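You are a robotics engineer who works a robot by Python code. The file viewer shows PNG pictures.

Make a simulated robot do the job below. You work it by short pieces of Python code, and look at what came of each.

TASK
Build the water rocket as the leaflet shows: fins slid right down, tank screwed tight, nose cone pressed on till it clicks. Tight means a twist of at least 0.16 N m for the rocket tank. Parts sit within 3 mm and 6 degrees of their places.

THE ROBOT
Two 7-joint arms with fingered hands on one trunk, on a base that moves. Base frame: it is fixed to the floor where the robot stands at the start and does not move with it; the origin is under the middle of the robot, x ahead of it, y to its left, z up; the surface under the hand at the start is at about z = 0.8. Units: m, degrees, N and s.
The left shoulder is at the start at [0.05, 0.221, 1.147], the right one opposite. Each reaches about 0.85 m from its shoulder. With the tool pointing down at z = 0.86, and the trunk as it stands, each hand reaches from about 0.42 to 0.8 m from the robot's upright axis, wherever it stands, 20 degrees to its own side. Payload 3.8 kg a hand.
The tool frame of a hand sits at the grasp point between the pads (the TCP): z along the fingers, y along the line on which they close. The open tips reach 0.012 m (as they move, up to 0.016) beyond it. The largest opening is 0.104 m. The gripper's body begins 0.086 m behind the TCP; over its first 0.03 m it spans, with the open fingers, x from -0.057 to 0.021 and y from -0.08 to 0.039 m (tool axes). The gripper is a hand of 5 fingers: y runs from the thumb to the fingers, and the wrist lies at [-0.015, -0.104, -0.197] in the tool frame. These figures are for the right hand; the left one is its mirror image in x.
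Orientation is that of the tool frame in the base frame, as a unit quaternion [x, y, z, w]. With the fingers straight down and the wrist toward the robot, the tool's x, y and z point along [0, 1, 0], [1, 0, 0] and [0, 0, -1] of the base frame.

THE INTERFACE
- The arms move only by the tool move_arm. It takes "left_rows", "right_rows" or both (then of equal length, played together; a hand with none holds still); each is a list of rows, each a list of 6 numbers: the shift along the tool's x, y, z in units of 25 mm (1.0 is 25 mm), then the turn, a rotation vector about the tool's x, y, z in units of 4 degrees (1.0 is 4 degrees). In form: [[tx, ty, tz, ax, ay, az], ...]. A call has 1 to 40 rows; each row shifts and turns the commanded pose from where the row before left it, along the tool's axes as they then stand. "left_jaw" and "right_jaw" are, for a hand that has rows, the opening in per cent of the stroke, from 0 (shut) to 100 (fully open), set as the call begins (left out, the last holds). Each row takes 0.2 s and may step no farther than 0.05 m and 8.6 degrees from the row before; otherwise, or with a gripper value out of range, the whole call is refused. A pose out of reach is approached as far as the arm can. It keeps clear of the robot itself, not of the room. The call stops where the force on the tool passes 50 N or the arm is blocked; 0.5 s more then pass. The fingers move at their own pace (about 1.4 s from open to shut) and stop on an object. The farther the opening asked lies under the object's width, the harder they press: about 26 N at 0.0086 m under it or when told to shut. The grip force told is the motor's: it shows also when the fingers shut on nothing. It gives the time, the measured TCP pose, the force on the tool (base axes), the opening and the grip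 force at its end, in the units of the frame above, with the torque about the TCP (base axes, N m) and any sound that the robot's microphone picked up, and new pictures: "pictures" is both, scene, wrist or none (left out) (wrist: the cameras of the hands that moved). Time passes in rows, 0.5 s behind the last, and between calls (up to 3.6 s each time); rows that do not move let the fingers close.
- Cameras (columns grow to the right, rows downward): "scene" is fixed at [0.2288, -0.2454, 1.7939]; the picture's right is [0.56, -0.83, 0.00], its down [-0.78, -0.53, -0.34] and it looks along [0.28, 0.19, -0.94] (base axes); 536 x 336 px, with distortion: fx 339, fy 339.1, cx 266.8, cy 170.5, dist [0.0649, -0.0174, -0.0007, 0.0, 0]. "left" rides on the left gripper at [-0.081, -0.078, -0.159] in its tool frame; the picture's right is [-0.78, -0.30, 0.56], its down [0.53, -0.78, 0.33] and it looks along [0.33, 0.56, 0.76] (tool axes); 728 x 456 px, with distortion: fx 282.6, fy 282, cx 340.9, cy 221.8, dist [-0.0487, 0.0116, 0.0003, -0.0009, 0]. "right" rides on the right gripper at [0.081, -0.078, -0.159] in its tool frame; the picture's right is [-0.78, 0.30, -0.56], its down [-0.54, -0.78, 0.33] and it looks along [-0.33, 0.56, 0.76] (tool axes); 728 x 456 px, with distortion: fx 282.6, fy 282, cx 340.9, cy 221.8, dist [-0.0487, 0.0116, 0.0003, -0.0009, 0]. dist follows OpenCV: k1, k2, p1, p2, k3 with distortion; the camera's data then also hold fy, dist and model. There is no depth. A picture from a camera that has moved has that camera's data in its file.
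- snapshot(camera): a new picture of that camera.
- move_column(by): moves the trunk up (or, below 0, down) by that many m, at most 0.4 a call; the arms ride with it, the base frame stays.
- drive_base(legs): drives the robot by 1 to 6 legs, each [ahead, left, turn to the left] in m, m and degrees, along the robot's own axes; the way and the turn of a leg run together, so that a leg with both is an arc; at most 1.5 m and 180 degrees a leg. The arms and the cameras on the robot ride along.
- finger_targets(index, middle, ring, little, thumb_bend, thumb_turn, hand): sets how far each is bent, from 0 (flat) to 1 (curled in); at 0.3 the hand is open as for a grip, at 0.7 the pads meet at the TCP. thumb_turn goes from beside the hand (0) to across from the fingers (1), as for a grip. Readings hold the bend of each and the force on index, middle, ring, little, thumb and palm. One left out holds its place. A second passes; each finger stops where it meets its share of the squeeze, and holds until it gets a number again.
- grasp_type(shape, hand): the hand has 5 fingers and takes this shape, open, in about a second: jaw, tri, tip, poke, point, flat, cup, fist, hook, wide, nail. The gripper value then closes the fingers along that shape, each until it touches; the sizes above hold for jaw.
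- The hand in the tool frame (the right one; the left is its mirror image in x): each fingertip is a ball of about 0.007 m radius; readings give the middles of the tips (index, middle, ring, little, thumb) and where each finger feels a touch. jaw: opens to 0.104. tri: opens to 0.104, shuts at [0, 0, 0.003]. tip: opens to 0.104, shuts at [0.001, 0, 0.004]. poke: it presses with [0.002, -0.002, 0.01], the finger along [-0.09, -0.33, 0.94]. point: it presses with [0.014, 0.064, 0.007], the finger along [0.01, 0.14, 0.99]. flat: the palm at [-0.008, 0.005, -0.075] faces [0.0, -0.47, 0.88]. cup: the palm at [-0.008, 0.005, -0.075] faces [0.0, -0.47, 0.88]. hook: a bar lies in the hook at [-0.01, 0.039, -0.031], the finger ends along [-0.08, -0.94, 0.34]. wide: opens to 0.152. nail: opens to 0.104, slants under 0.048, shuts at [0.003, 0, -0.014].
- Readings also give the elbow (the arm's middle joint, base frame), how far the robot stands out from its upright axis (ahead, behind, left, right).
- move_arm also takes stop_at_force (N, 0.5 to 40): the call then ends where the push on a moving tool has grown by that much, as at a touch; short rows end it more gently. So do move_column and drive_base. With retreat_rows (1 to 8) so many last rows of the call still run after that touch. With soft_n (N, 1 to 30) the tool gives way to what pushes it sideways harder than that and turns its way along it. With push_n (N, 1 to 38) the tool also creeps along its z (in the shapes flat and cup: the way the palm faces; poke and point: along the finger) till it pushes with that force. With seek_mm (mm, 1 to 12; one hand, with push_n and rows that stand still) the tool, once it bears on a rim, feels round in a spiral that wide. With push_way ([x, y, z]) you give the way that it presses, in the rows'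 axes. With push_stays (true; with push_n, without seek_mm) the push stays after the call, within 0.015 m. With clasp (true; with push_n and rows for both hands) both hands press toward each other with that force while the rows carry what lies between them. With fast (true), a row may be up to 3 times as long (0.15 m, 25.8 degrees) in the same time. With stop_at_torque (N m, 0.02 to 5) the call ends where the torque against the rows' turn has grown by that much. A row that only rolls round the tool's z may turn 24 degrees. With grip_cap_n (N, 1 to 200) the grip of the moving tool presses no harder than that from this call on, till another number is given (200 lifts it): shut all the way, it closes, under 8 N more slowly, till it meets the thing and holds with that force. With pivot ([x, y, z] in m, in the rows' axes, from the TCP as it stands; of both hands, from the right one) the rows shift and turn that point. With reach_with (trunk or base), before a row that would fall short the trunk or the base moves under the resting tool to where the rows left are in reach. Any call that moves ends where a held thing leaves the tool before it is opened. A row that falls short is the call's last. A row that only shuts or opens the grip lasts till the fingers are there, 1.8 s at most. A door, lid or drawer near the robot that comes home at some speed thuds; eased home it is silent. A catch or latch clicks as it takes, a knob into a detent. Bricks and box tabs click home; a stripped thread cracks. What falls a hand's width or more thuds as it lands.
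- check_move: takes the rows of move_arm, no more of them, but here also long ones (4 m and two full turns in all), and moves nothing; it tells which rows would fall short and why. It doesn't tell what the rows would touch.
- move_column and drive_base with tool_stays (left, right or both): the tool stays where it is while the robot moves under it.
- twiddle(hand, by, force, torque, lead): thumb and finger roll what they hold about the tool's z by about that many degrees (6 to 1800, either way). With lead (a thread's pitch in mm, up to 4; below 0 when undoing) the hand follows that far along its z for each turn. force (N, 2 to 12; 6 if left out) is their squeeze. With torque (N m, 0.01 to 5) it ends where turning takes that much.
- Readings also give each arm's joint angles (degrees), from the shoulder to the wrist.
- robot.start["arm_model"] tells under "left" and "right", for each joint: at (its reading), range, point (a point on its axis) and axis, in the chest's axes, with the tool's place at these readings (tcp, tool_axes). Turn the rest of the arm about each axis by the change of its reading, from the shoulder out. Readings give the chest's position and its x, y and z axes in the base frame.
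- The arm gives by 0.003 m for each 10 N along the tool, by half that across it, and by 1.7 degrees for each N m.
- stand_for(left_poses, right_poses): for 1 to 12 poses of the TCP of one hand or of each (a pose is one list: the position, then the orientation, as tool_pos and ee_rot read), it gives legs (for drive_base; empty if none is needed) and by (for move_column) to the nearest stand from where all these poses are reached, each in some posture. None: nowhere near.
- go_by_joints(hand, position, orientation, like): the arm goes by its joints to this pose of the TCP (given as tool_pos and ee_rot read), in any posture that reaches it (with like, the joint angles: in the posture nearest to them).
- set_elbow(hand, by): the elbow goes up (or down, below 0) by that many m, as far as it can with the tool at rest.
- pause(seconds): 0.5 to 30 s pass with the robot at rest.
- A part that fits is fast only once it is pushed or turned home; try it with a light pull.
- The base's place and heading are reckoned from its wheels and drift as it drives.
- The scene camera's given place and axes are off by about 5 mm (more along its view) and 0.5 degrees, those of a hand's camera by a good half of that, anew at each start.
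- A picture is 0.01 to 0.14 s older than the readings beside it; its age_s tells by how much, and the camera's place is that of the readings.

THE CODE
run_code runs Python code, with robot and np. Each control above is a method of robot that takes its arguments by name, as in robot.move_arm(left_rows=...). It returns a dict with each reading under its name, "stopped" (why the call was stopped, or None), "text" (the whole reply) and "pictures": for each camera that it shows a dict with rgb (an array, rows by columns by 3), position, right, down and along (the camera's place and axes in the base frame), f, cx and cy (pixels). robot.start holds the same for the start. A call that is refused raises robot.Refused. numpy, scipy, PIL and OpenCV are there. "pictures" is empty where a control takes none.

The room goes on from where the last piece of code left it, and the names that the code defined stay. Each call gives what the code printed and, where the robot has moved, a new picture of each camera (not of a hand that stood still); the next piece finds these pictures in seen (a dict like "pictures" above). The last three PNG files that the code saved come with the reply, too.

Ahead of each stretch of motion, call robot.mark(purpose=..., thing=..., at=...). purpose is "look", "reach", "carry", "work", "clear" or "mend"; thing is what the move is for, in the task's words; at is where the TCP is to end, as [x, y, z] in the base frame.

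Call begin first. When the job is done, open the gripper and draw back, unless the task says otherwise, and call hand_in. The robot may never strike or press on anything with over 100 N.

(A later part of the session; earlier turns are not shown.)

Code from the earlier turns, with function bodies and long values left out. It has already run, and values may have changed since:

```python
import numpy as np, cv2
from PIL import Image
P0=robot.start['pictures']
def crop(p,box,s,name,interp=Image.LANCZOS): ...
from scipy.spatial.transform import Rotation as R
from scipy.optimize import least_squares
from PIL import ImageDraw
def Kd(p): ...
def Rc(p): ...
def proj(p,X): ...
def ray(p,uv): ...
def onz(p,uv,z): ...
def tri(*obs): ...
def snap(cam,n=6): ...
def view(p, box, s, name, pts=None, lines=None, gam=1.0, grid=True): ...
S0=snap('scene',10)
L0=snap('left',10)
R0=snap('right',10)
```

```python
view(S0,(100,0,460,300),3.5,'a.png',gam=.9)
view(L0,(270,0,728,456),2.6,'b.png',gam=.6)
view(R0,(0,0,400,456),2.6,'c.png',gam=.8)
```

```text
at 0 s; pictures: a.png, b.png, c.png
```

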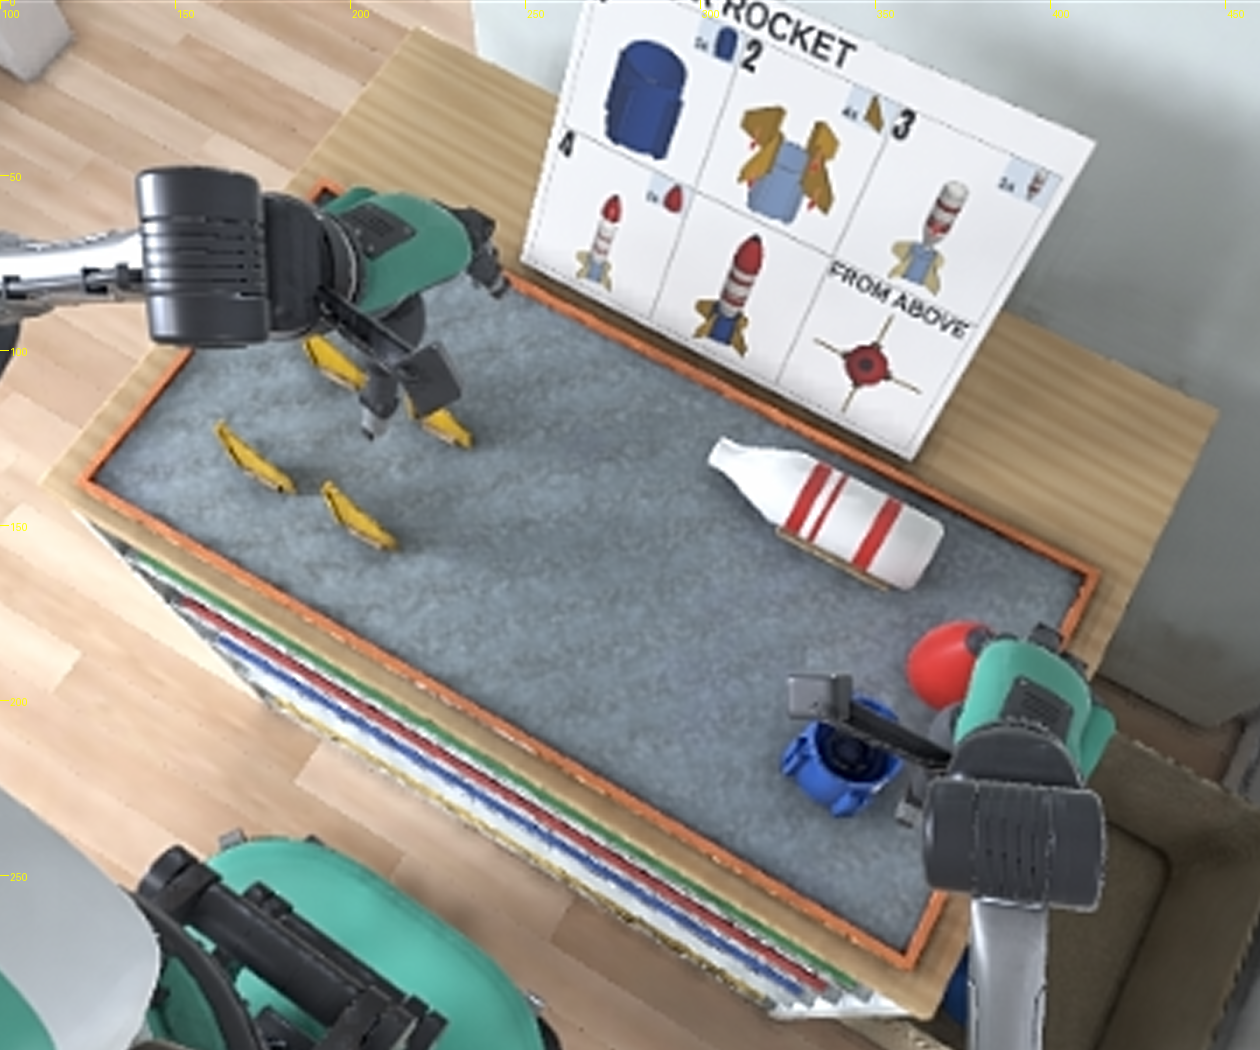

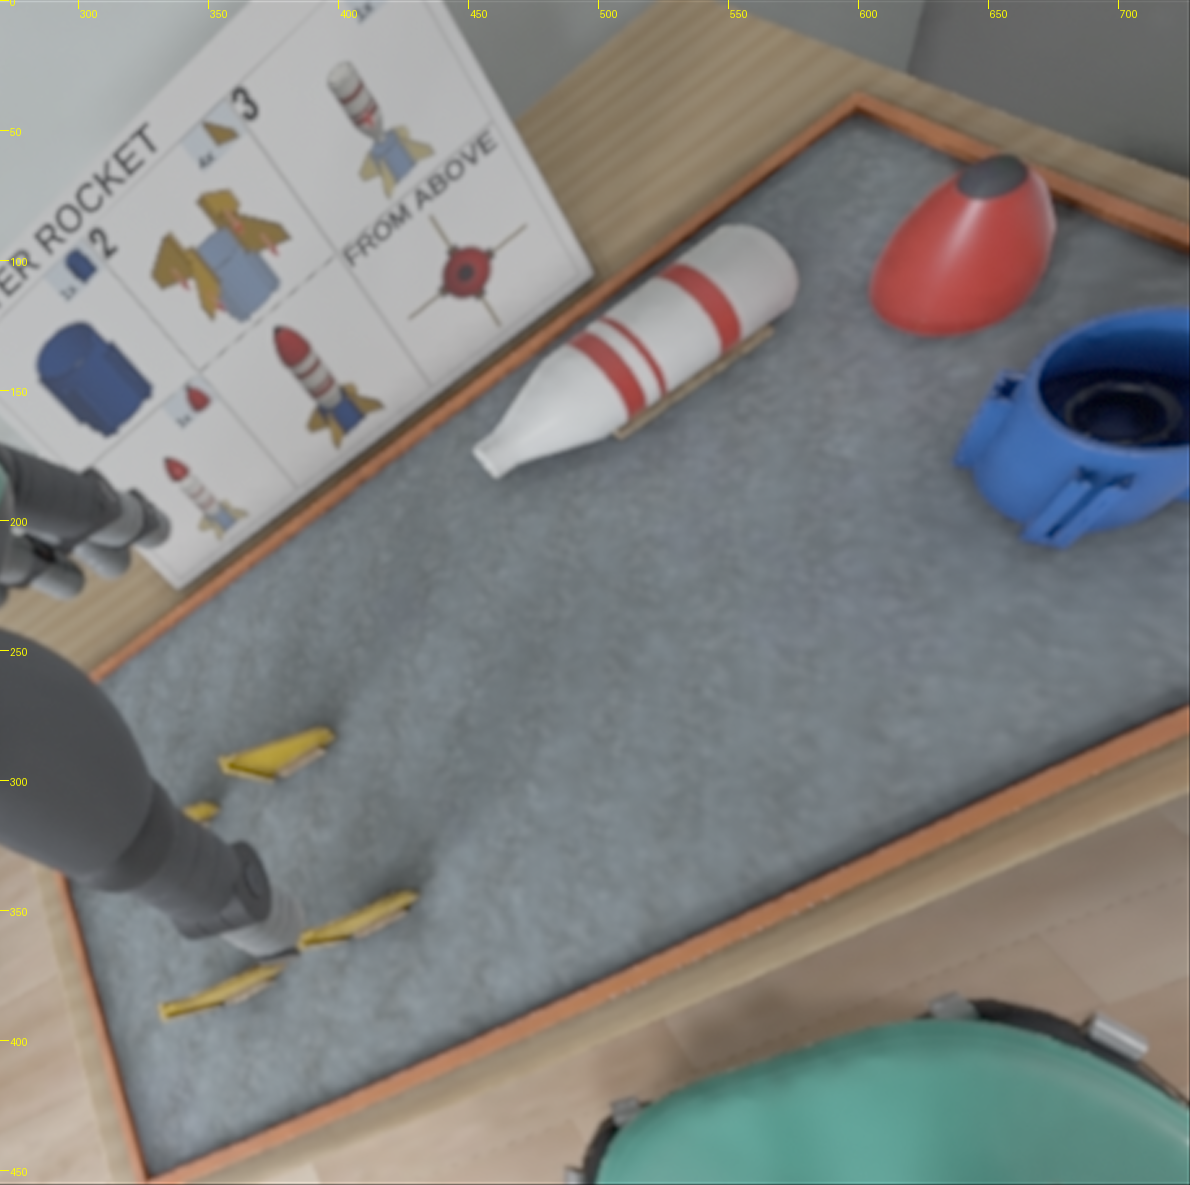

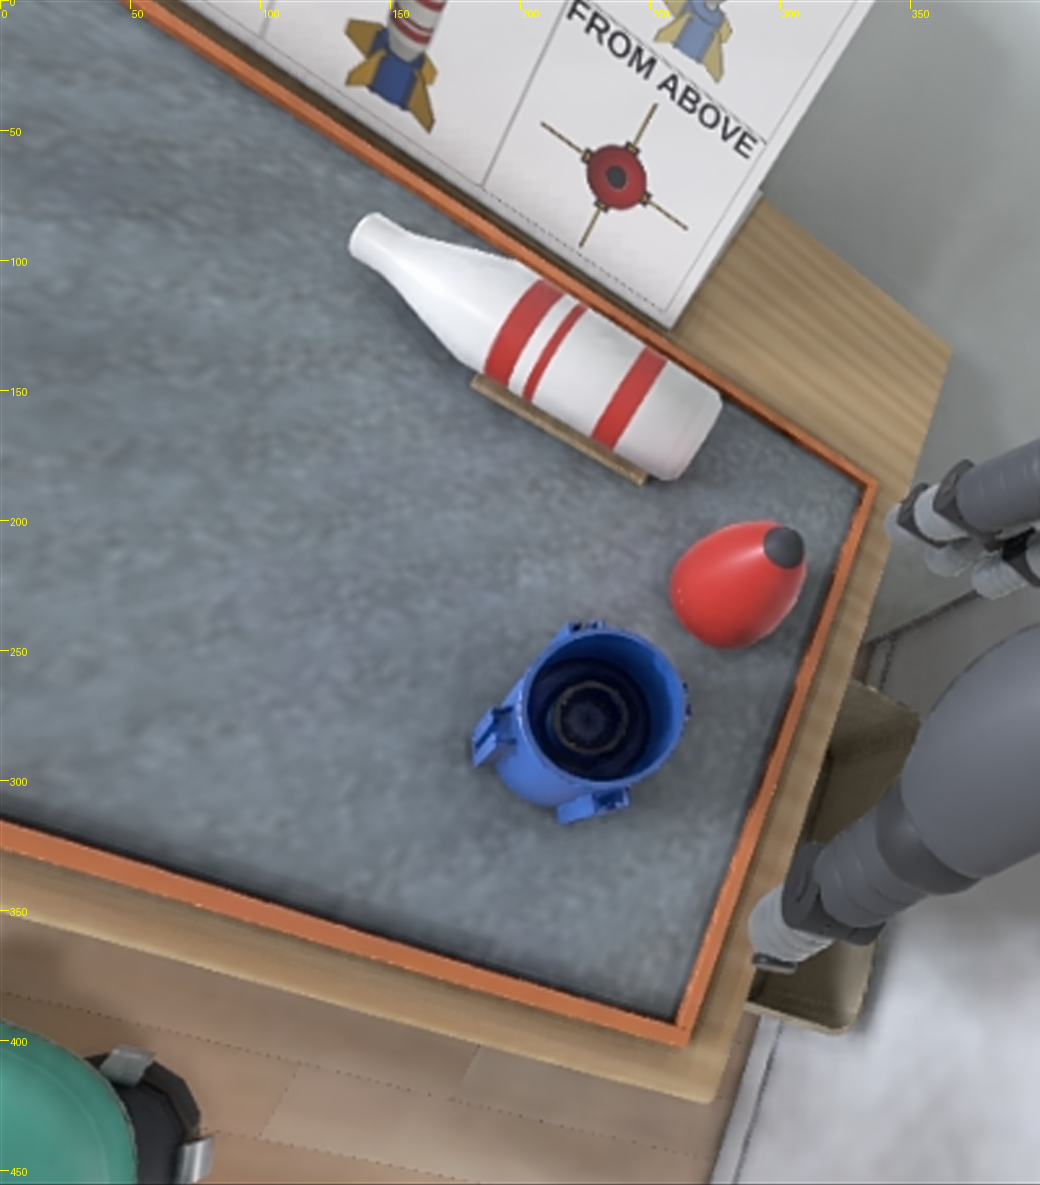

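```python
np.set_printoptions(precision=4,suppress=True,linewidth=150)
print('tray far right',tri((S0,(414.2,163.2)),(L0,(600.5,35.5)),(R0,(337.5,186))))
print('tray near right',tri((S0,(359.7,277)),(R0,(264.5,402.5))))
print('tray near left',tri((S0,(122,137.7)),(L0,(324,457))))
print('leaflet corner',tri((S0,(360.5,131.5)),(L0,(498,105)),(R0,(258,126.5))))
print('leaflet BL',tri((S0,(248.5,74.5)),(L0,(338.5,226.5))))
print('leaflet rocket centre',tri((S0,(347.5,104.5)),(L0,(449,104.7)),(R0,(237.2,68))))
print('cone tip',tri((S0,(380,182.7)),(L0,(652,66.5)),(R0,(302,209.5))))
print('socket',tri((S0,(343,213.5)),(L0,(702,159)),(R0,(227,275.8))))
print('neck',tri((S0,(304.5,127.8)),(L0,(456.3,177.5)),(R0,(139,88))))
print('rest near neck',tri((S0,(322,151.5)),(L0,(508,168.5)),(R0,(182,147))))
print('rest near base',tri((S0,(353.5,168.5)),(L0,(567,127.5)),(R0,(247,186))))
print('f1 top',tri((S0,(162.7,121.5)),(L0,(332,388.5))))
print('f2 top',tri((S0,(193.2,138.7)),(L0,(385.5,362))))
print('f2 tip',tri((S0,(213,155.7)),(L0,(430.5,344))))
print('f4 tip',tri((S0,(234.5,127)),(L0,(398.5,283.3))))
print('f2 railbot',tri((S0,(197.5,149.5)),(L0,(405.5,360.5))))
print('f1 railbot',tri((S0,(168.3,133)),(L0,(356,386))))
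print('f4 railbot',tri((S0,(219,119.5)),(L0,(375.5,299.5))))
```

```text
tray far right (array([ 0.7932, -0.4095,  0.8138]), [array([ 0.1, -0. ]), array([0.6, 2.5]), array([ 1.5, -1.4])])
tray near right (array([ 0.4059, -0.4313,  0.8179]), [array([ 0., -0.]), array([-0.1,  0. ])])
tray near left (array([0.3647, 0.4275, 0.7552]), [array([0.1, 0.4]), array([-0.6, -0.2])])
leaflet corner (array([ 0.8029, -0.2221,  0.8053]), [array([ 0.1, -0.1]), array([0.8, 2.2]), array([ 1.6, -1.6])])
leaflet BL (array([0.7591, 0.1819, 0.84  ]), [array([0.7, 0.6]), array([-1.3,  0.5])])
leaflet rocket centre (array([ 0.8291, -0.1447,  0.8627]), [array([ 0.1, -0.1]), array([0.7, 1.9]), array([ 1.6, -1.5])])
cone tip (array([ 0.6423, -0.3443,  0.8959]), [array([ 0.2, -0.1]), array([1.4, 2.9]), array([ 1.6, -2. ])])
socket (array([ 0.5189, -0.3043,  0.8672]), [array([ 0. , -0.2]), array([2.4, 2.7]), array([ 2. , -2.2])])
neck (array([ 0.6916, -0.0748,  0.8484]), [array([0.1, 0.5]), array([0.2, 1.9]), array([ 2. , -2.3])])
rest near neck (array([ 0.671 , -0.1562,  0.8121]), [array([0., 0.]), array([0.8, 1.7]), array([ 1.6, -1.6])])
rest near base (array([ 0.6767, -0.2654,  0.8119]), [array([ 0.2, -0.1]), array([1.1, 2.2]), array([ 1.5, -1.7])])
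f1 top (array([0.4681, 0.3123, 0.8299]), [array([0.1, 0.5]), array([-0.7, -0.3])])
f2 top (array([0.471 , 0.186 , 0.8454]), [array([1. , 0.9]), array([-2.3,  0.7])])
f2 tip (array([0.4675, 0.1083, 0.8269]), [array([1.8, 0.2]), array([-2. ,  2.7])])
f4 tip (array([0.5589, 0.0899, 0.8955]), [array([ 0.6, -0.5]), array([0.3, 1.3])])
f2 railbot (array([0.4659, 0.1782, 0.7825]), [array([1.6, 0.8]), array([-2.6,  1.6])])
f1 railbot (array([0.4639, 0.3124, 0.7503]), [array([0.5, 1. ]), array([-1.8, -0.2])])
f4 railbot (array([0.5793, 0.1717, 0.8202]), [array([1.2, 0.3]), array([-1.4,  1.4])])
at 0 s; pictures: none, as the robot has not moved
```

```python
AM=robot.start['arm_model']; ST=dict(robot.start)
def fk(h,q,st=None,full=False):
    st=st or ST
    m=AM[h]; Rm=np.eye(3); t=np.zeros(3); pts=[]
    for i in range(7):
        a=np.array(m['axis'][i]);a=a/np.linalg.norm(a); p=np.array(m['point'][i])
        pts.append(Rm@p+t)
        Ri=R.from_rotvec(a*np.radians(q[i]-m['at'][i])).as_matrix()
        t=t+Rm@(p-Ri@p); Rm=Rm@Ri
    C=np.array(st['chest axes']).T; c=np.array(st['chest position'])
    P=C@(Rm@np.array(m['tcp'])+t)+c; O=C@Rm@np.array(m['tool_axes']).T
    if full: return P,O,np.array([C@x+c for x in pts])
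    return P,O
print(fk('left',AM['left']['at'],full=True)); print(fk('right',AM['right']['at'],full=True))
D0=np.array([[0,1,0],[1,0,0],[0,0,-1.]]).T
def Rz(a): return R.from_euler('z',a,degrees=True).as_matrix()
def Rx(a): return R.from_euler('x',a,degrees=True).as_matrix()
def Ry(a): return R.from_euler('y',a,degrees=True).as_matrix()
def ik(h,P,O,q0=None,st=None,mar=3):
    rg=np.array(AM[h]['range']); q0=np.array(AM[h]['at'] if q0 is None else q0,float)
    q0=np.clip(q0,rg[:,0]+mar+.1,rg[:,1]-mar-.1)
    def f(q):
        p,o=fk(h,q,st); return np.r_[(p-P)*1000,np.degrees(R.from_matrix(o@O.T).as_rotvec())*3,(q-q0)*0.003]
    s=least_squares(f,q0,bounds=(rg[:,0]+mar,rg[:,1]-mar),max_nfev=60)
    return s.x,np.linalg.norm(s.fun[:6])
import time;t=time.time()
for h in ['right','left']:
  for cen in [(0.519,-0.304),(0.53,-0.05)]:
    print(h,cen)
    for sgn in (1,-1):
        q=None;out=[]
        for yaw in range(0,sgn*225,sgn*15):
            P=np.array([*cen,0.85])+Rz(yaw)@np.array([0,-0.06 if h=='right' else 0.06,0])
            q,e=ik(h,P,Rz(yaw)@D0,q); out.append((yaw,int(e)))
        print(out)
print(time.time()-t)
```

```text
(array([0.493 , 0.0406, 1.161 ]), array([[ 0.0001,  1.    , -0.0001],
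       [ 1.    , -0.    , -0.    ],
       [ 0.0001, -0.0001, -1.    ]]), array([[0.0501, 0.1516, 1.1478],
       [0.0501, 0.2206, 1.1478],
       [0.1312, 0.2538, 1.1453],
       [0.3296, 0.3099, 1.1575],
       [0.368 , 0.2325, 1.224 ],
       [0.3886, 0.0557, 1.3583],
       [0.4216, 0.0557, 1.3143]]))
(array([ 0.496 , -0.343 ,  1.0666]), array([[-0.0008,  1.    , -0.0004],
       [ 1.    ,  0.0008, -0.0005],
       [-0.0005, -0.0004, -1.    ]]), array([[ 0.0501, -0.1526,  1.1478],
       [ 0.0501, -0.2216,  1.1478],
       [ 0.069 , -0.3055,  1.1311],
       [ 0.1393, -0.498 ,  1.1053],
       [ 0.2314, -0.4698,  1.1563],
       [ 0.3917, -0.358 ,  1.2639],
       [ 0.4248, -0.358 ,  1.2199]]))
right (0.519, -0.304)
[(0, 0), (15, 0), (30, 28), (45, 58), (60, 85), (75, 110), (90, 55), (105, 64), (120, 79), (135, 99), (150, 121), (165, 149), (180, 179), (195, 214), (210, 252)]
[(0, 0), (-15, 0), (-30, 0), (-45, 0), (-60, 0), (-75, 0), (-90, 0), (-105, 0), (-120, 0), (-135, 0), (-150, 0), (-165, 0), (-180, 0), (-195, 0), (-210, 0)]
right (0.53, -0.05)
[(0, 0), (15, 0), (30, 0), (45, 2), (60, 33), (75, 60), (90, 83), (105, 57), (120, 68), (135, 82), (150, 100), (165, 121), (180, 143), (195, 168), (210, 195)]
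[(0, 0), (-15, 0), (-30, 0), (-45, 0), (-60, 0), (-75, 0), (-90, 0), (-105, 0), (-120, 0), (-135, 0), (-150, 0), (-165, 5), (-180, 12), (-195, 14), (-210, 12)]
left (0.519, -0.304)
[(0, 7), (15, 21), (30, 40), (45, 60), (60, 80), (75, 100), (90, 118), (105, 135), (120, 156), (135, 176), (150, 191), (165, 203), (180, 215), (195, 226), (210, 231)]
[(0, 7), (-15, 0), (-30, 0), (-45, 2), (-60, 15), (-75, 34), (-90, 54), (-105, 75), (-120, 95), (-135, 112), (-150, 127), (-165, 139), (-180, 148), (-195, 153), (-210, 154)]
left (0.53, -0.05)
[(0, 0), (15, 0), (30, 0), (45, 0), (60, 0), (75, 0), (90, 0), (105, 0), (120, 23), (135, 52), (150, 78), (165, 103), (180, 130), (195, 159), (210, 188)]
[(0, 0), (-15, 0), (-30, 0), (-45, 0), (-60, 0), (-75, 0), (-90, 0), (-105, 0), (-120, 12), (-135, 25), (-150, 33), (-165, 38), (-180, 40), (-195, 38), (-210, 32)]
23.634783506393433
at 0 s; pictures: none, as the robot has not moved
```

```python
qR=np.array(AM['right']['at']); qRf=qR.copy(); qRf[4]+=180; qRf[5]*=-1; qRf[6]+=180
print(fk('right',qRf))
def fast_fk(h,q,C,c):
    m=AM[h]; Rm=np.eye(3); t=np.zeros(3); A=[];Pp=[]
    for i in range(7):
        a=AX[h][i]; p=PT[h][i]
        A.append(Rm@a);Pp.append(Rm@p+t)
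        th=np.radians(q[i]-m['at'][i]); K=KK[h][i]
        Ri=np.eye(3)+np.sin(th)*K+(1-np.cos(th))*K@K
        t=t+Rm@(p-Ri@p); Rm=Rm@Ri
    P=Rm@np.array(m['tcp'])+t; A=np.array(A);Pp=np.array(Pp)
    J=np.r_[C@np.cross(A,P-Pp).T,C@A.T]
    return C@P+c,C@Rm@np.array(m['tool_axes']).T,J,Pp@C.T+c
AX={h:[np.array(a)/np.linalg.norm(a) for a in AM[h]['axis']] for h in AM}; PT={h:np.array(AM[h]['point']) for h in AM}
KK={h:[np.array([[0,-a[2],a[1]],[a[2],0,-a[0]],[-a[1],a[0],0]]) for a in AX[h]] for h in AM}
def ik(h,P,O,q0=None,st=None,mar=3,dc=(0,0,0),it=60):
    st=st or ST; C=np.array(st['chest axes']).T; c=np.array(st['chest position'])+dc
    rg=np.array(AM[h]['range']); lo=rg[:,0]+mar;hi=rg[:,1]-mar
    q=np.clip(np.array(AM[h]['at'] if q0 is None else q0,float),lo,hi); W=np.array([1,1,1,.2,.2,.2])
    for k in range(it):
        p,o,J,_=fast_fk(h,q,C,c); e=np.r_[P-p,cv2.Rodrigues(O@o.T)[0].ravel()]*W
        if np.linalg.norm(e)<2e-4: break
        J=J*W[:,None]; free=np.ones(7,bool)
        for _ in range(3):
            Jf=J*free; dq=np.degrees(Jf.T@np.linalg.solve(Jf@Jf.T+2e-4*np.eye(6),e))
            bad=((q<=lo+1e-6)&(dq<0))|((q>=hi-1e-6)&(dq>0))
            if not bad.any(): break
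            free&=~bad
        dq*=min(1,10/max(1e-9,abs(dq).max())); q=np.clip(q+dq,lo,hi)
    return q,np.linalg.norm(e)*1000
for h,qs in [('right',qRf),('right',qR),('left',None)]:
  for cen in [(0.519,-0.304),(0.52,-0.15),(0.52,-0.05)]:
   for dz in (0,-0.1):
    out=[]
    for sgn in (1,-1):
        q=qs;last=None
        for yaw in range(0,sgn*240,sgn*10):
            ok=True
            for z in (0.85,0.92):
                P=np.array([*cen,z])+Rz(yaw)@np.array([0,-0.06 if h=='right' else 0.06,0])
                q,e=ik(h,P,Rz(yaw)@D0,q,dc=(0,0,dz)); ok&=e<1
            if not ok: break
            last=(yaw,q.round())
        out.append(last)
    print(h,cen,dz,out)
```

```text
(array([ 0.4962, -0.343 ,  1.0667]), array([[-0.0008,  1.    , -0.0004],
       [ 1.    ,  0.0008, -0.0006],
       [-0.0006, -0.0004, -1.    ]]))
right (0.519, -0.304) 0 [(200, array([ 110.,   32., -115.,   70.,  115., -112., -166.])), (-110, array([ 112.,   47., -112.,  102.,   86., -112.,  162.]))]
right (0.519, -0.304) -0.1 [(140, array([ 117.,   24., -131.,   36.,  154., -112., -131.])), (-130, array([ 142.,   27., -141.,   89.,  123., -105.,  166.]))]
right (0.52, -0.15) 0 [(220, array([ 109.,   14., -112.,   71.,  115., -112., -166.])), (-110, array([ 133.,    6., -140.,   91.,  124.,  -89.,  166.]))]
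right (0.52, -0.15) -0.1 [(160, array([ 116.,    6., -126.,   37.,  154., -112., -132.])), (-120, array([ 142.,    5., -139.,   83.,  136., -101.,  166.]))]
right (0.52, -0.05) 0 [(130, array([  85.,    1.,  -56.,   33.,   92., -103.,  -98.])), (-110, array([ 129.,  -10., -138.,   76.,  134.,  -93.,  167.]))]
right (0.52, -0.05) -0.1 [(140, array([ 105.,   -8.,  -89.,   13.,  126., -112., -110.])), (-120, array([ 138.,  -12., -139.,   67.,  146., -105.,  167.]))]
right (0.519, -0.304) 0 [(10, array([  39.,   75.,  -29.,  107., -111.,   61., -165.])), (-230, array([ 102.,   30., -110.,   38.,  -43.,  102.,   58.]))]
right (0.519, -0.304) -0.1 [(10, array([  52.,   71.,  -24.,  106., -107.,   78., -166.])), (-170, array([ 130.,   20., -142.,   62.,  -37.,  112.,   11.]))]
right (0.52, -0.15) 0 [(30, array([  62.,   58.,  -52.,  106., -113.,   65., -168.])), (-230, array([ 101.,   19., -105.,   44.,  -42.,   93.,   73.]))]
right (0.52, -0.15) -0.1 [(30, array([  71.,   54.,  -44.,  105., -108.,   79., -169.])), (-230, array([ 122.,   10., -143.,   42.,   -4.,   97.,   65.]))]
right (0.52, -0.05) 0 [(40, array([  73.,   45.,  -64.,  101., -113.,   64., -168.])), (-160, array([ 107.,  -13., -126.,   34.,  -40.,  112.,   21.]))]
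right (0.52, -0.05) -0.1 [(40, array([  80.,   41.,  -56.,  100., -108.,   77., -169.])), (-140, array([ 131.,  -16., -143.,   50.,  -24.,  112.,   -0.]))]
left (0.519, -0.304) 0 [None, None]
left (0.519, -0.304) -0.1 [None, None]
left (0.52, -0.15) 0 [(60, array([ 100.,  -15.,  -98.,   66.,   71., -112.,  138.])), (-90, array([ 86.,  -9., -65.,  37.,  90., -71., -52.]))]
left (0.52, -0.15) -0.1 [(60, array([ 118.,  -16., -100.,   65.,   88., -112.,  134.])), (-90, array([ 95., -11., -57.,  34.,  87., -81., -49.]))]
left (0.52, -0.05) 0 [(100, array([ 109.,  -14., -111.,   60.,  104., -112.,  169.])), (-110, array([ 87.,  -3., -64.,  34.,  98., -86., -77.]))]
left (0.52, -0.05) -0.1 [(100, array([ 128.,  -17., -120.,   58.,  124., -112.,  161.])), (-110, array([ 95.,  -5., -56.,  31.,  95., -95., -72.]))]
at 0 s; pictures: none, as the robot has not moved
```

```python
for nm,s,l in [('f1 tip',(184.5,140.3),(380.5,371)),('f2 tip',(213,155.7),(430.5,344)),('f3 tip',None,(354,311.5)),('f4 tip',(234.5,127),(398.5,283.3)),('f1 rb',(168.3,133),(356,386)),('f2 rb',(197.5,149.5),(405.5,360.5)),('f4 rb',(219,119.5),(375.5,299.5)),('f3 rb',(190.5,104.5),None)]:
    print(nm, None if s is None else onz(S0,s,0.803), None if l is None else onz(L0,l,0.803))
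for z in (0.85,0.86,0.87):
    print(z,onz(L0,(332,388.5),z),onz(L0,(385.5,362),z),onz(L0,(355.5,293.5),z),onz(S0,(162.7,121.5),z),onz(S0,(193.2,138.7),z),onz(S0,(187.5,97.5),z))
for z in (0.87,0.88,0.89):
    pts=np.array([onz(R0,u,z) for u in [(233,241),(263.5,270),(231,302),(200.3,272),(254,249),(208,292)]])
    s=least_squares(lambda a:np.hypot(pts[:,0]-a[0],pts[:,1]-a[1])-a[2],[.5,-.3,.03]); print(z,s.x,s.fun)
for u in [(189.5,278.5),(235,309),(265,269),(225,239.5)]:
    x=onz(R0,u,0.862); print(x, np.degrees(np.arctan2(x[1]+0.308,x[0]-0.516)))
for h in ['right']:
  for P in [(0.47,0.27,0.84),(0.585,0.27,0.84),(0.585,0.15,0.84)]:
    for dy in (0,0.05,0.1,0.15,0.2):
      print(P,dy,[ (dz,ik(h,np.array(P),D0,qRf,dc=(0,dy,dz))[1].round(0), ik(h,np.array(P),D0,qRf,dc=(0,dy,dz))[0].round(0)[[1,3]]) for dz in (0,-.1)])
```

```text
f1 tip [0.4627 0.2293 0.803 ] [0.4651 0.2171 0.803 ]
f2 tip [0.471  0.1222 0.803 ] [0.4727 0.1104 0.803 ]
f3 tip None [0.5854 0.2294 0.803 ]
f4 tip [0.5906 0.125  0.803 ] [0.5927 0.1179 0.803 ]
f1 rb [0.4539 0.2881 0.803 ] [0.4579 0.2759 0.803 ]
f2 rb [0.4606 0.1755 0.803 ] [0.4647 0.1642 0.803 ]
f4 rb [0.5843 0.1829 0.803 ] [0.5862 0.1751 0.803 ]
f3 rb [0.5761 0.2941 0.803 ] None
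0.85 [0.465  0.2964 0.85  ] [0.47   0.1794 0.85  ] [0.5993 0.1893 0.85  ] [0.4641 0.302  0.85  ] [0.4706 0.1883 0.85  ] [0.5743 0.2919 0.85  ]
0.86 [0.464  0.2892 0.86  ] [0.4689 0.1747 0.86  ] [0.5954 0.1844 0.86  ] [0.4616 0.2962 0.86  ] [0.468  0.1837 0.86  ] [0.5706 0.2862 0.86  ]
0.87 [0.4629 0.282  0.87  ] [0.4677 0.17   0.87  ] [0.5914 0.1795 0.87  ] [0.4591 0.2904 0.87  ] [0.4655 0.1791 0.87  ] [0.567  0.2806 0.87  ]
0.87 [ 0.5243 -0.307   0.0379] [-0.0002 -0.0002 -0.0001 -0.0001  0.0004  0.0002]
0.88 [ 0.5213 -0.3057  0.0369] [-0.0002 -0.0002 -0.0001 -0.0001  0.0004  0.0002]
0.89 [ 0.5183 -0.3044  0.0358] [-0.0002 -0.0002 -0.0001 -0.0001  0.0003  0.0002]
[ 0.4942 -0.2689  0.862 ] 119.11622129397517
[ 0.4862 -0.3321  0.862 ] -141.01308764136934
[ 0.5481 -0.3427  0.862 ] -47.253614010731305
[ 0.5563 -0.279   0.862 ] 35.78106653675791
(0.47, 0.27, 0.84) 0 [(0, np.float64(21.0), array([-20.,  63.])), (-0.1, np.float64(18.0), array([-20.,  66.]))]
(0.47, 0.27, 0.84) 0.05 [(0, np.float64(0.0), array([-16.,  70.])), (-0.1, np.float64(0.0), array([-17.,  74.]))]
(0.47, 0.27, 0.84) 0.1 [(0, np.float64(0.0), array([-6., 83.])), (-0.1, np.float64(0.0), array([-7., 87.]))]
(0.47, 0.27, 0.84) 0.15 [(0, np.float64(0.0), array([ 3., 94.])), (-0.1, np.float64(0.0), array([ 2., 98.]))]
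(0.47, 0.27, 0.84) 0.2 [(0, np.float64(0.0), array([ 12., 103.])), (-0.1, np.float64(0.0), array([ 11., 106.]))]
(0.585, 0.27, 0.84) 0 [(0, np.float64(48.0), array([-20.,  45.])), (-0.1, np.float64(42.0), array([-20.,  48.]))]
(0.585, 0.27, 0.84) 0.05 [(0, np.float64(14.0), array([-20.,  44.])), (-0.1, np.float64(9.0), array([-20.,  46.]))]
(0.585, 0.27, 0.84) 0.1 [(0, np.float64(0.0), array([-15.,  53.])), (-0.1, np.float64(0.0), array([-14.,  58.]))]
(0.585, 0.27, 0.84) 0.15 [(0, np.float64(0.0), array([-4., 66.])), (-0.1, np.float64(0.0), array([-4., 71.]))]
(0.585, 0.27, 0.84) 0.2 [(0, np.float64(0.0), array([ 5., 77.])), (-0.1, np.float64(0.0), array([ 5., 81.]))]
(0.585, 0.15, 0.84) 0 [(0, np.float64(0.0), array([-10.,  59.])), (-0.1, np.float64(0.0), array([-10.,  63.]))]
(0.585, 0.15, 0.84) 0.05 [(0, np.float64(0.0), array([-0., 71.])), (-0.1, np.float64(0.0), array([-0., 75.]))]
(0.585, 0.15, 0.84) 0.1 [(0, np.float64(0.0), array([ 8., 80.])), (-0.1, np.float64(0.0), array([ 8., 84.]))]
(0.585, 0.15, 0.84) 0.15 [(0, np.float64(0.0), array([16., 87.])), (-0.1, np.float64(0.0), array([16., 91.]))]
(0.585, 0.15, 0.84) 0.2 [(0, np.float64(0.0), array([24., 93.])), (-0.1, np.float64(0.0), array([24., 96.]))]
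at 0 s; pictures: none, as the robot has not moved
```

```python
print('base sensor a',tri((L0,(636,388)),(S0,(188,240.5))))
print('base sensor b',tri((L0,(700,399)),(R0,(77,446))),tri((L0,(700,399)),(S0,(253,286))))
for z in (0.1,0.2,0.3):
    print(z,[onz(S0,u,z)[:2] for u in [(166,238),(188,240),(220,255),(253,285),(257,297)]],[onz(L0,u,z)[:2] for u in [(510,427),(560,403),(636,383),(700,393)]])
print('table edge',[onz(S0,u,0.80)[:2] for u in [(112,138),(200,194),(290,247),(366,291),(448,117),(219,8)]])
print('tray rim',[onz(S0,u,0.815)[:2] for u in [(122,137.7),(359.7,277),(414.2,163.2),(193,51)]])
view(S0,(0,0,536,336),2.4,'a.png')
```

```text
base sensor a (array([ 0.2918, -0.0552,  0.9824]), [array([ 52.3, 131.1]), array([ 27.8, -17.7])])
base sensor b (array([ 0.1749, -0.2754,  0.1839]), [array([4.1, 3.3]), array([ 1.9, -3.8])]) (array([ 0.234 , -0.2001,  0.4949]), [array([0.6, 9.8]), array([ 4.2, -1.4])])
0.1 [array([0.1646, 0.3094]), array([0.2165, 0.2138]), array([0.2463, 0.0402]), array([ 0.2232, -0.1708]), array([ 0.1907, -0.2161])] [array([0.2235, 0.1874]), array([0.2432, 0.0131]), array([ 0.2331, -0.1949]), array([ 0.1763, -0.3006])]
0.2 [array([0.1684, 0.2767]), array([0.2173, 0.1867]), array([0.2452, 0.0234]), array([ 0.2235, -0.1752]), array([ 0.193 , -0.2178])] [array([0.2393, 0.1687]), array([0.2574, 0.0086]), array([ 0.2482, -0.1823]), array([ 0.196 , -0.2793])]
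0.3 [array([0.1722, 0.2439]), array([0.218 , 0.1596]), array([0.2442, 0.0065]), array([ 0.2239, -0.1796]), array([ 0.1952, -0.2195])] [array([0.2551, 0.1499]), array([0.2716, 0.0042]), array([ 0.2632, -0.1696]), array([ 0.2157, -0.258 ])]
table edge [array([0.3412, 0.4246]), array([0.3495, 0.0802]), array([ 0.369 , -0.2313]), array([ 0.3867, -0.4659]), array([ 1.0063, -0.4297]), array([0.956 , 0.4576])]
tray rim [array([0.3576, 0.3899]), array([ 0.4064, -0.4318]), array([ 0.7924, -0.4091]), array([0.7433, 0.4102])]
at 0 s; pictures: a.png
```

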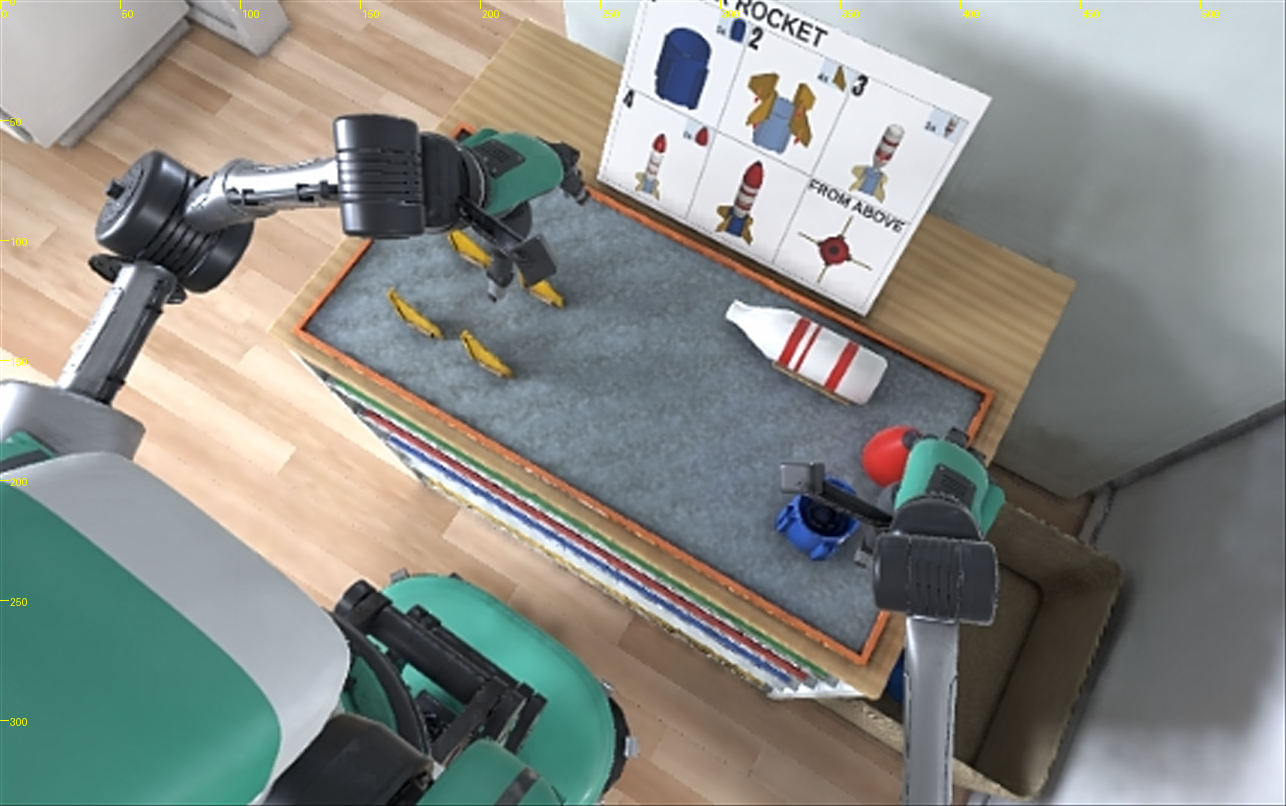

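```python
def upd(r,show=True):
    global ST
    ST=dict(ST); ST.update({k:v for k,v in r.items() if k not in('pictures',)})
    if show: print(r['text'])
    return r
def pose(h): return np.array(ST[h+'_tool_pos']),R.from_quat(ST[h+'_ee_rot']).as_matrix()
def snp(cam,n=6):
    p=snap(cam,n); p['cam']=cam
    if cam!='scene': p['P'],p['O']=pose(cam)
    return p
for p,c in((S0,'scene'),(L0,'left'),(R0,'right')):
    p['cam']=c
    if c!='scene': p['P'],p['O']=pose(c)
robot.mark(purpose='reach',thing='rocket parts (stand where all are in reach)',at=[0.4965,-0.193,1.0655])
r=upd(robot.drive_base(legs=[[0,0.15,0]]))
S1=snp('scene');L1=snp('left');R1=snp('right')
```

```text
clock: 1.6
left_tool_pos: [0.4933, 0.1894, 1.1591]
left_ee_rot: [0.706, 0.708, 0.001, -0.001]
left_wrist_force: [0.1, 0.2, 0.5]
left_wrist_torque: [0.03, -0.01, 0.03]
left_width: 0.1036
left_grasp_force: 0.0
left_shape: jaw
left_bend: [0.3, 0.3, 0.3, 0.3, 0.3, 0.97]
left_finger forces: [0.1, 0.0, 0.0, 0.0, 0.1, 0.0]
left_fingertips: [[-0.006, 0.0576, 0.0029], [0.0109, 0.0588, 0.004], [0.0278, 0.06, 0.0002], [0.0436, 0.0566, -0.0192], [0.0004, -0.059, 0.0021]]
left_joint angles: [96.3, 22.3, -51.6, 103.5, 56.9, -115.2, 61.2]
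left_elbow: [0.3301, 0.4587, 1.1571]
right_tool_pos: [0.5008, -0.1946, 1.064]
right_ee_rot: [0.705, 0.709, 0.0, 0.0]
right_wrist_force: [0.3, -0.2, 0.1]
right_wrist_torque: [0.05, 0.01, -0.03]
right_width: 0.1038
right_grasp_force: 0.1
right_shape: jaw
right_bend: [0.3, 0.3, 0.3, 0.3, 0.3, 0.97]
right_finger forces: [0.1, 0.0, 0.1, 0.1, 0.0, 0.0]
right_fingertips: [[0.006, 0.0578, 0.0022], [-0.0111, 0.0588, 0.0041], [-0.0284, 0.0599, -0.0002], [-0.0429, 0.0567, -0.0184], [0.0, -0.0588, 0.0014]]
right_joint angles: [56.6, 73.3, -22.9, 114.6, -109.4, 87.3, -150.0]
right_elbow: [0.1439, -0.3505, 1.1039]
trunk travel left (down, up): [-0.225, 0.231]
robot x, y, heading: [-0.0016, 0.1503, 0.6]
stands out: [0.573, 0.317, 0.38, 0.575]
chest position: [0.0116, 0.1458, 1.1516]
chest axes: [[0.99, 0.0046, -0.1411], [-0.0043, 1.0, 0.003], [0.1411, -0.0023, 0.99]]
at 2 s; pictures: scene, right, left
```

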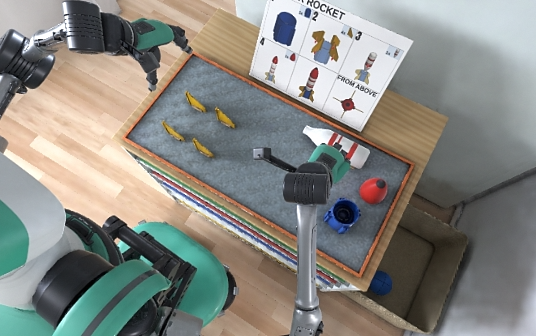

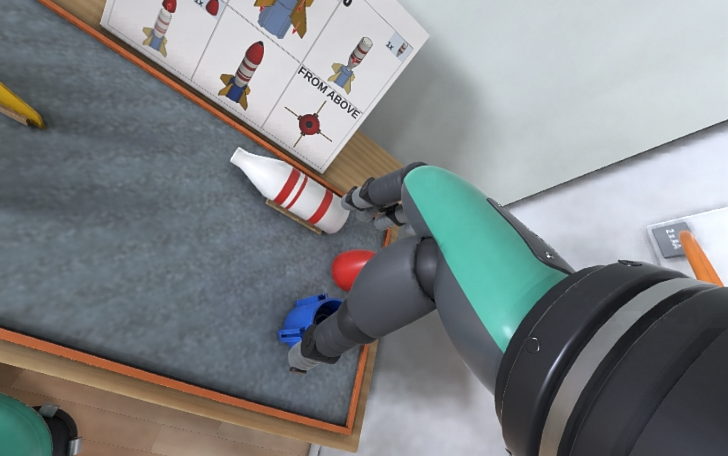

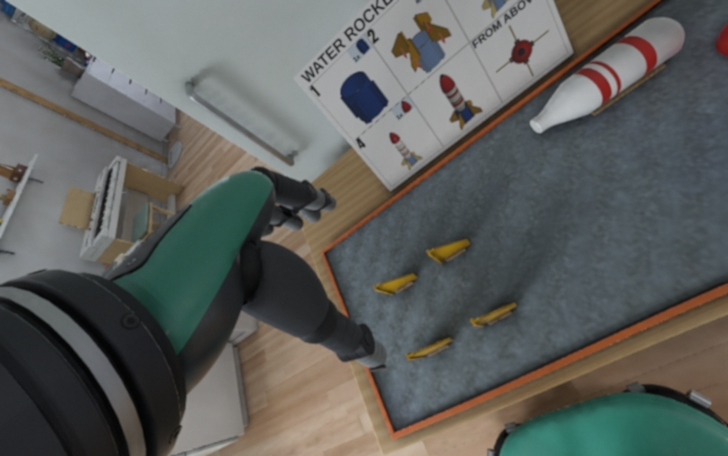

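```python
Pg=np.array([0.521,-0.306,0.96]);Og=Rz(-7)@D0
qg,e=ik('right',Pg,Og,qRf);print(qg,e)
q0=np.array(ST['right_joint angles'])
for s in np.linspace(0,1,9):
    p,o,pts=fk('right',q0+(qg-q0)*s,full=True); print(p,o[:,2],pts[3],pts[5])
view(S1,(310,160,420,250),10,'a.png',gam=.7)
view(L1,(360,220,530,380),7,'b.png',gam=.6)
view(S1,(150,80,250,170),11,'c.png',gam=.9)
```

```text
[ 36.6614  86.1155 -24.2865 103.341   72.4377 -60.9649  25.4872] 0.1296796303485346
[ 0.4985 -0.1947  1.0638] [-0.0007  0.0018 -1.    ] [ 0.1422 -0.3509  1.1023] [ 0.3943 -0.2106  1.2611]
[ 0.5034 -0.0969  1.0936] [-0.0126  0.6231 -0.782 ] [ 0.1348 -0.3535  1.1038] [ 0.4004 -0.2223  1.2475]
[ 0.5115 -0.0474  1.1717] [ 0.0193  0.982  -0.1877] [ 0.1276 -0.3558  1.1058] [ 0.4055 -0.2343  1.2339]
[ 0.5419 -0.0693  1.2542] [0.2279 0.8538 0.468 ] [ 0.1206 -0.358   1.1085] [ 0.4096 -0.2464  1.2204]
[ 0.5898 -0.1497  1.2892] [0.5666 0.3138 0.7619] [ 0.1141 -0.3599  1.1117] [ 0.4126 -0.2586  1.207 ]
[ 0.6298 -0.2475  1.2504] [ 0.8196 -0.2946  0.4913] [ 0.1079 -0.3616  1.1155] [ 0.4147 -0.271   1.1939]
[ 0.6349 -0.3179  1.1531] [ 0.7846 -0.599  -0.16  ] [ 0.1022 -0.3631  1.1197] [ 0.4157 -0.2833  1.1812]
[ 0.5951 -0.3361  1.0412] [ 0.4501 -0.4527 -0.7697] [ 0.0969 -0.3643  1.1245] [ 0.4159 -0.2958  1.1689]
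[ 0.5209 -0.3059  0.96  ] [ 0.0004  0.0001 -1.    ] [ 0.0921 -0.3653  1.1296] [ 0.4153 -0.3082  1.1571]
at 2 s; pictures: a.png, b.png, c.png
```

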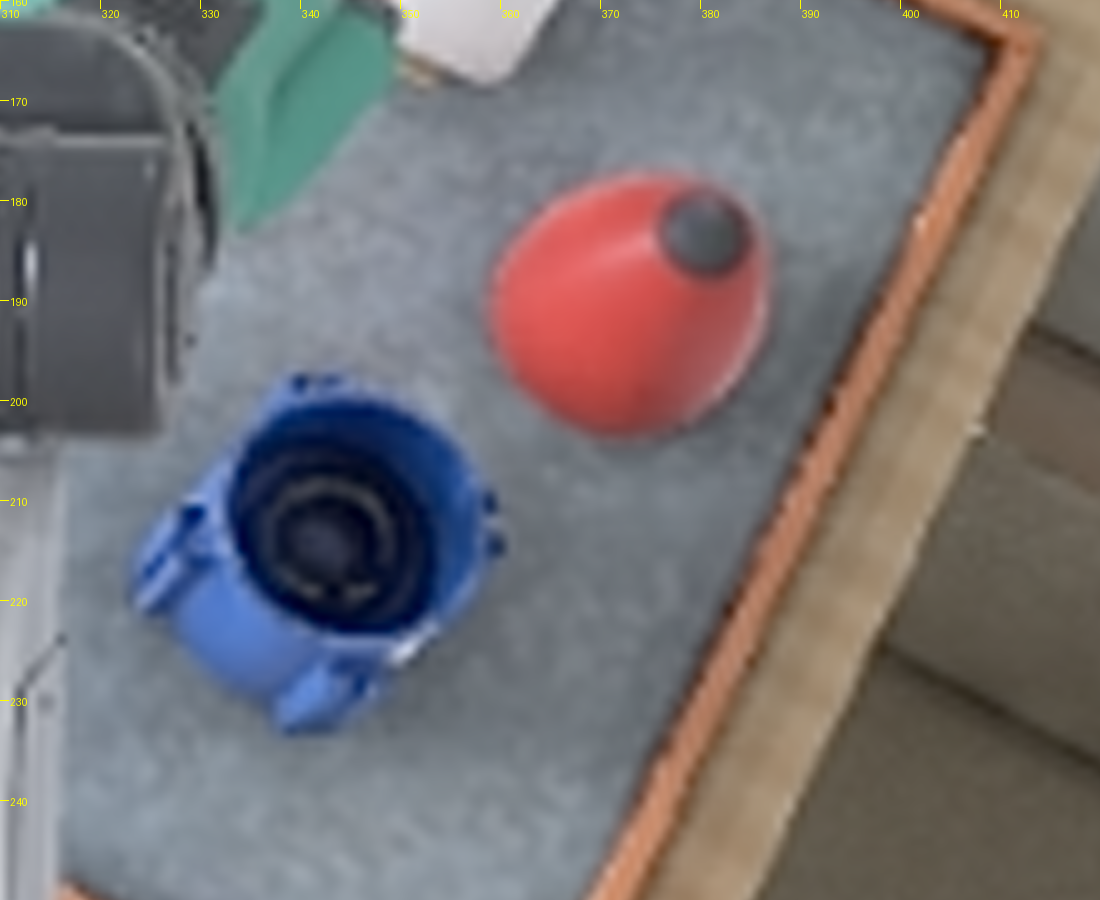

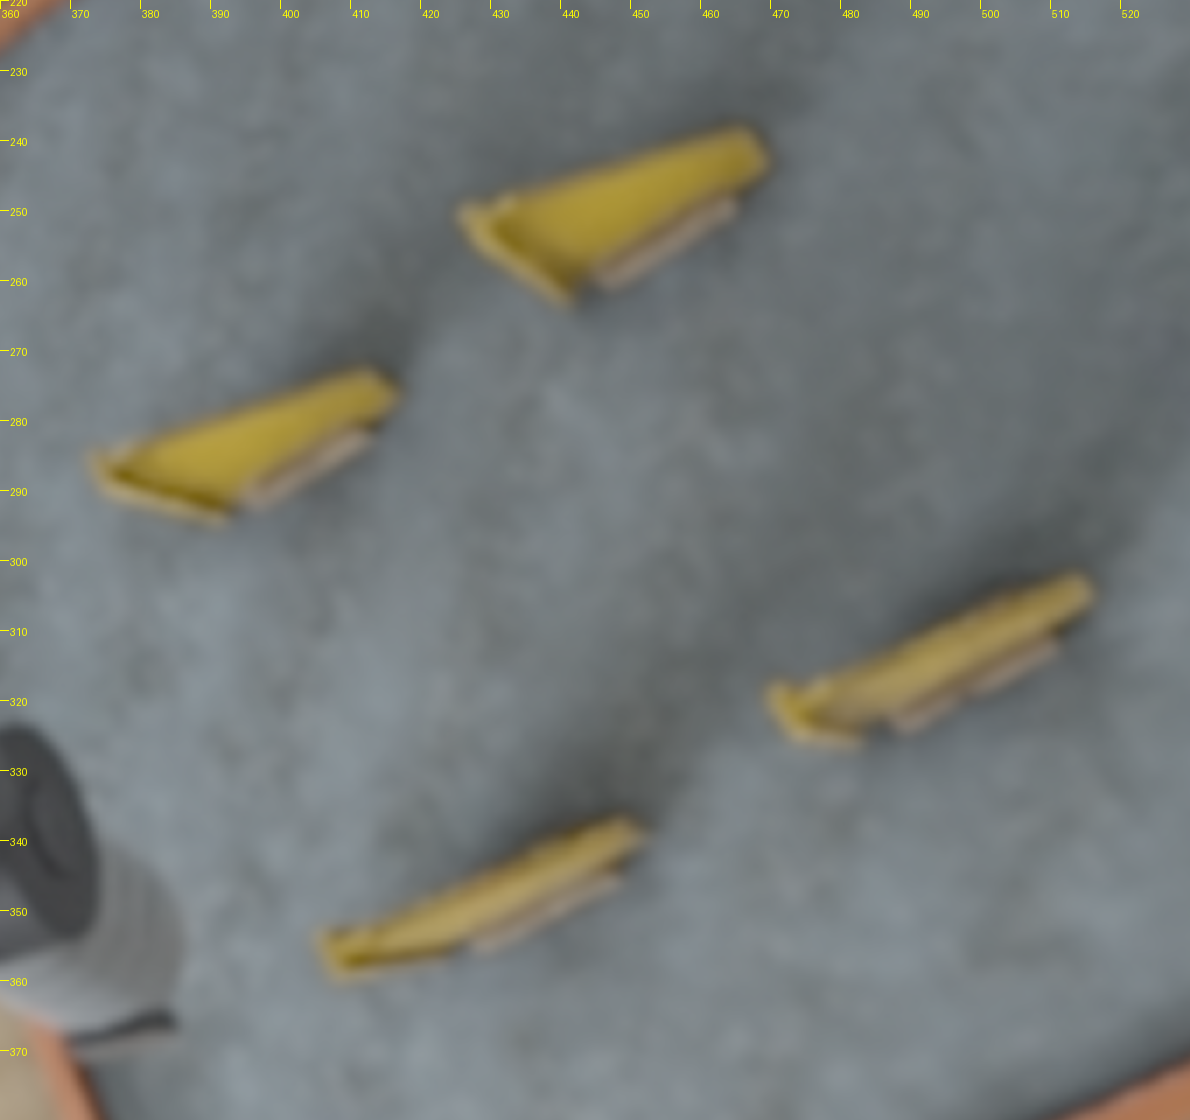

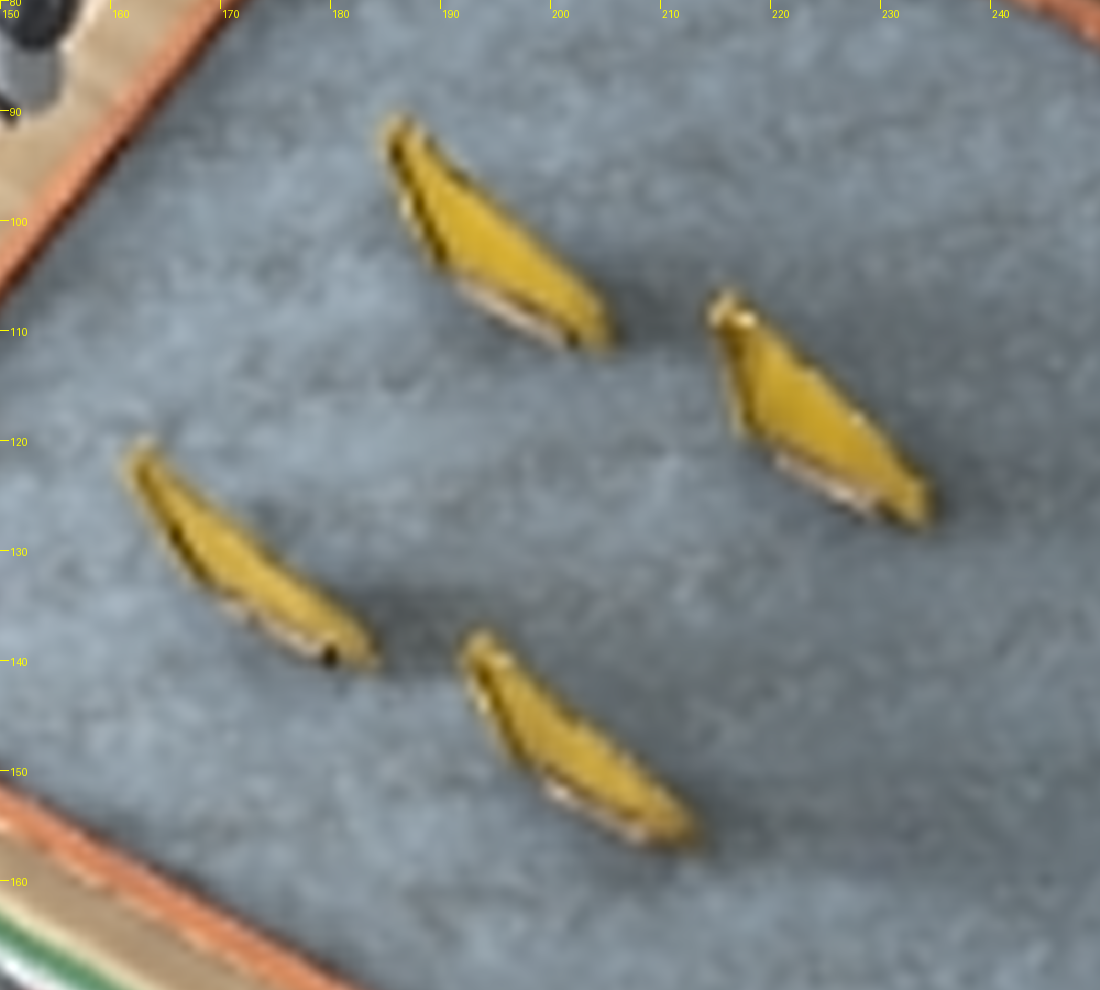

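```python
robot.mark(purpose='reach',thing='rocket tail',at=[0.521,-0.306,0.865])
try:
    r=upd(robot.go_by_joints(hand='right',position=[0.521,-0.306,0.96],orientation=list(R.from_matrix(Og).as_quat()),like=[float(x) for x in qg]))
except robot.Refused as e: print('refused',e)
```

```text
clock: 7.0
left_tool_pos: [0.4942, 0.1927, 1.1594]
left_ee_rot: [0.705, 0.709, 0.0, 0.0]
left_wrist_force: [0.7, 0.4, -0.5]
left_wrist_torque: [0.0, 0.03, 0.0]
left_width: 0.1036
left_grasp_force: 0.0
left_shape: jaw
left_bend: [0.3, 0.3, 0.3, 0.3, 0.3, 0.97]
left_finger forces: [0.0, 0.0, 0.1, 0.1, 0.0, 0.0]
left_fingertips: [[-0.006, 0.0576, 0.0029], [0.0109, 0.0588, 0.004], [0.0278, 0.06, 0.0002], [0.0436, 0.0566, -0.0192], [0.0004, -0.059, 0.0021]]
left_joint angles: [96.5, 22.2, -51.5, 103.3, 56.9, -115.3, 61.2]
left_elbow: [0.3307, 0.459, 1.1557]
right_tool_pos: [0.521, -0.3046, 0.9599]
right_ee_rot: [0.75, 0.661, -0.002, -0.002]
right_wrist_force: [0.0, 0.3, -0.1]
right_wrist_torque: [0.01, -0.01, 0.01]
right_width: 0.1033
right_grasp_force: 0.0
right_shape: jaw
right_bend: [0.3, 0.3, 0.3, 0.3, 0.3, 0.97]
right_finger forces: [0.0, 0.0, 0.1, 0.0, 0.0, 0.0]
right_fingertips: [[0.006, 0.0578, 0.0022], [-0.0111, 0.0588, 0.0041], [-0.0284, 0.0599, -0.0002], [-0.0429, 0.0567, -0.0184], [0.0, -0.0588, 0.0014]]
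right_joint angles: [34.9, 85.9, -22.2, 102.8, 72.8, -61.4, 24.9]
right_elbow: [0.0929, -0.3613, 1.129]
trunk travel left (down, up): [-0.225, 0.231]
robot x, y, heading: [-0.0016, 0.1504, 0.7]
stands out: [0.594, 0.317, 0.382, 0.572]
chest position: [0.014, 0.1496, 1.1521]
chest axes: [[0.9898, 0.0046, -0.1427], [-0.0046, 1.0, 0.0001], [0.1427, 0.0006, 0.9898]]
at 7 s; pictures: scene, right, left
```

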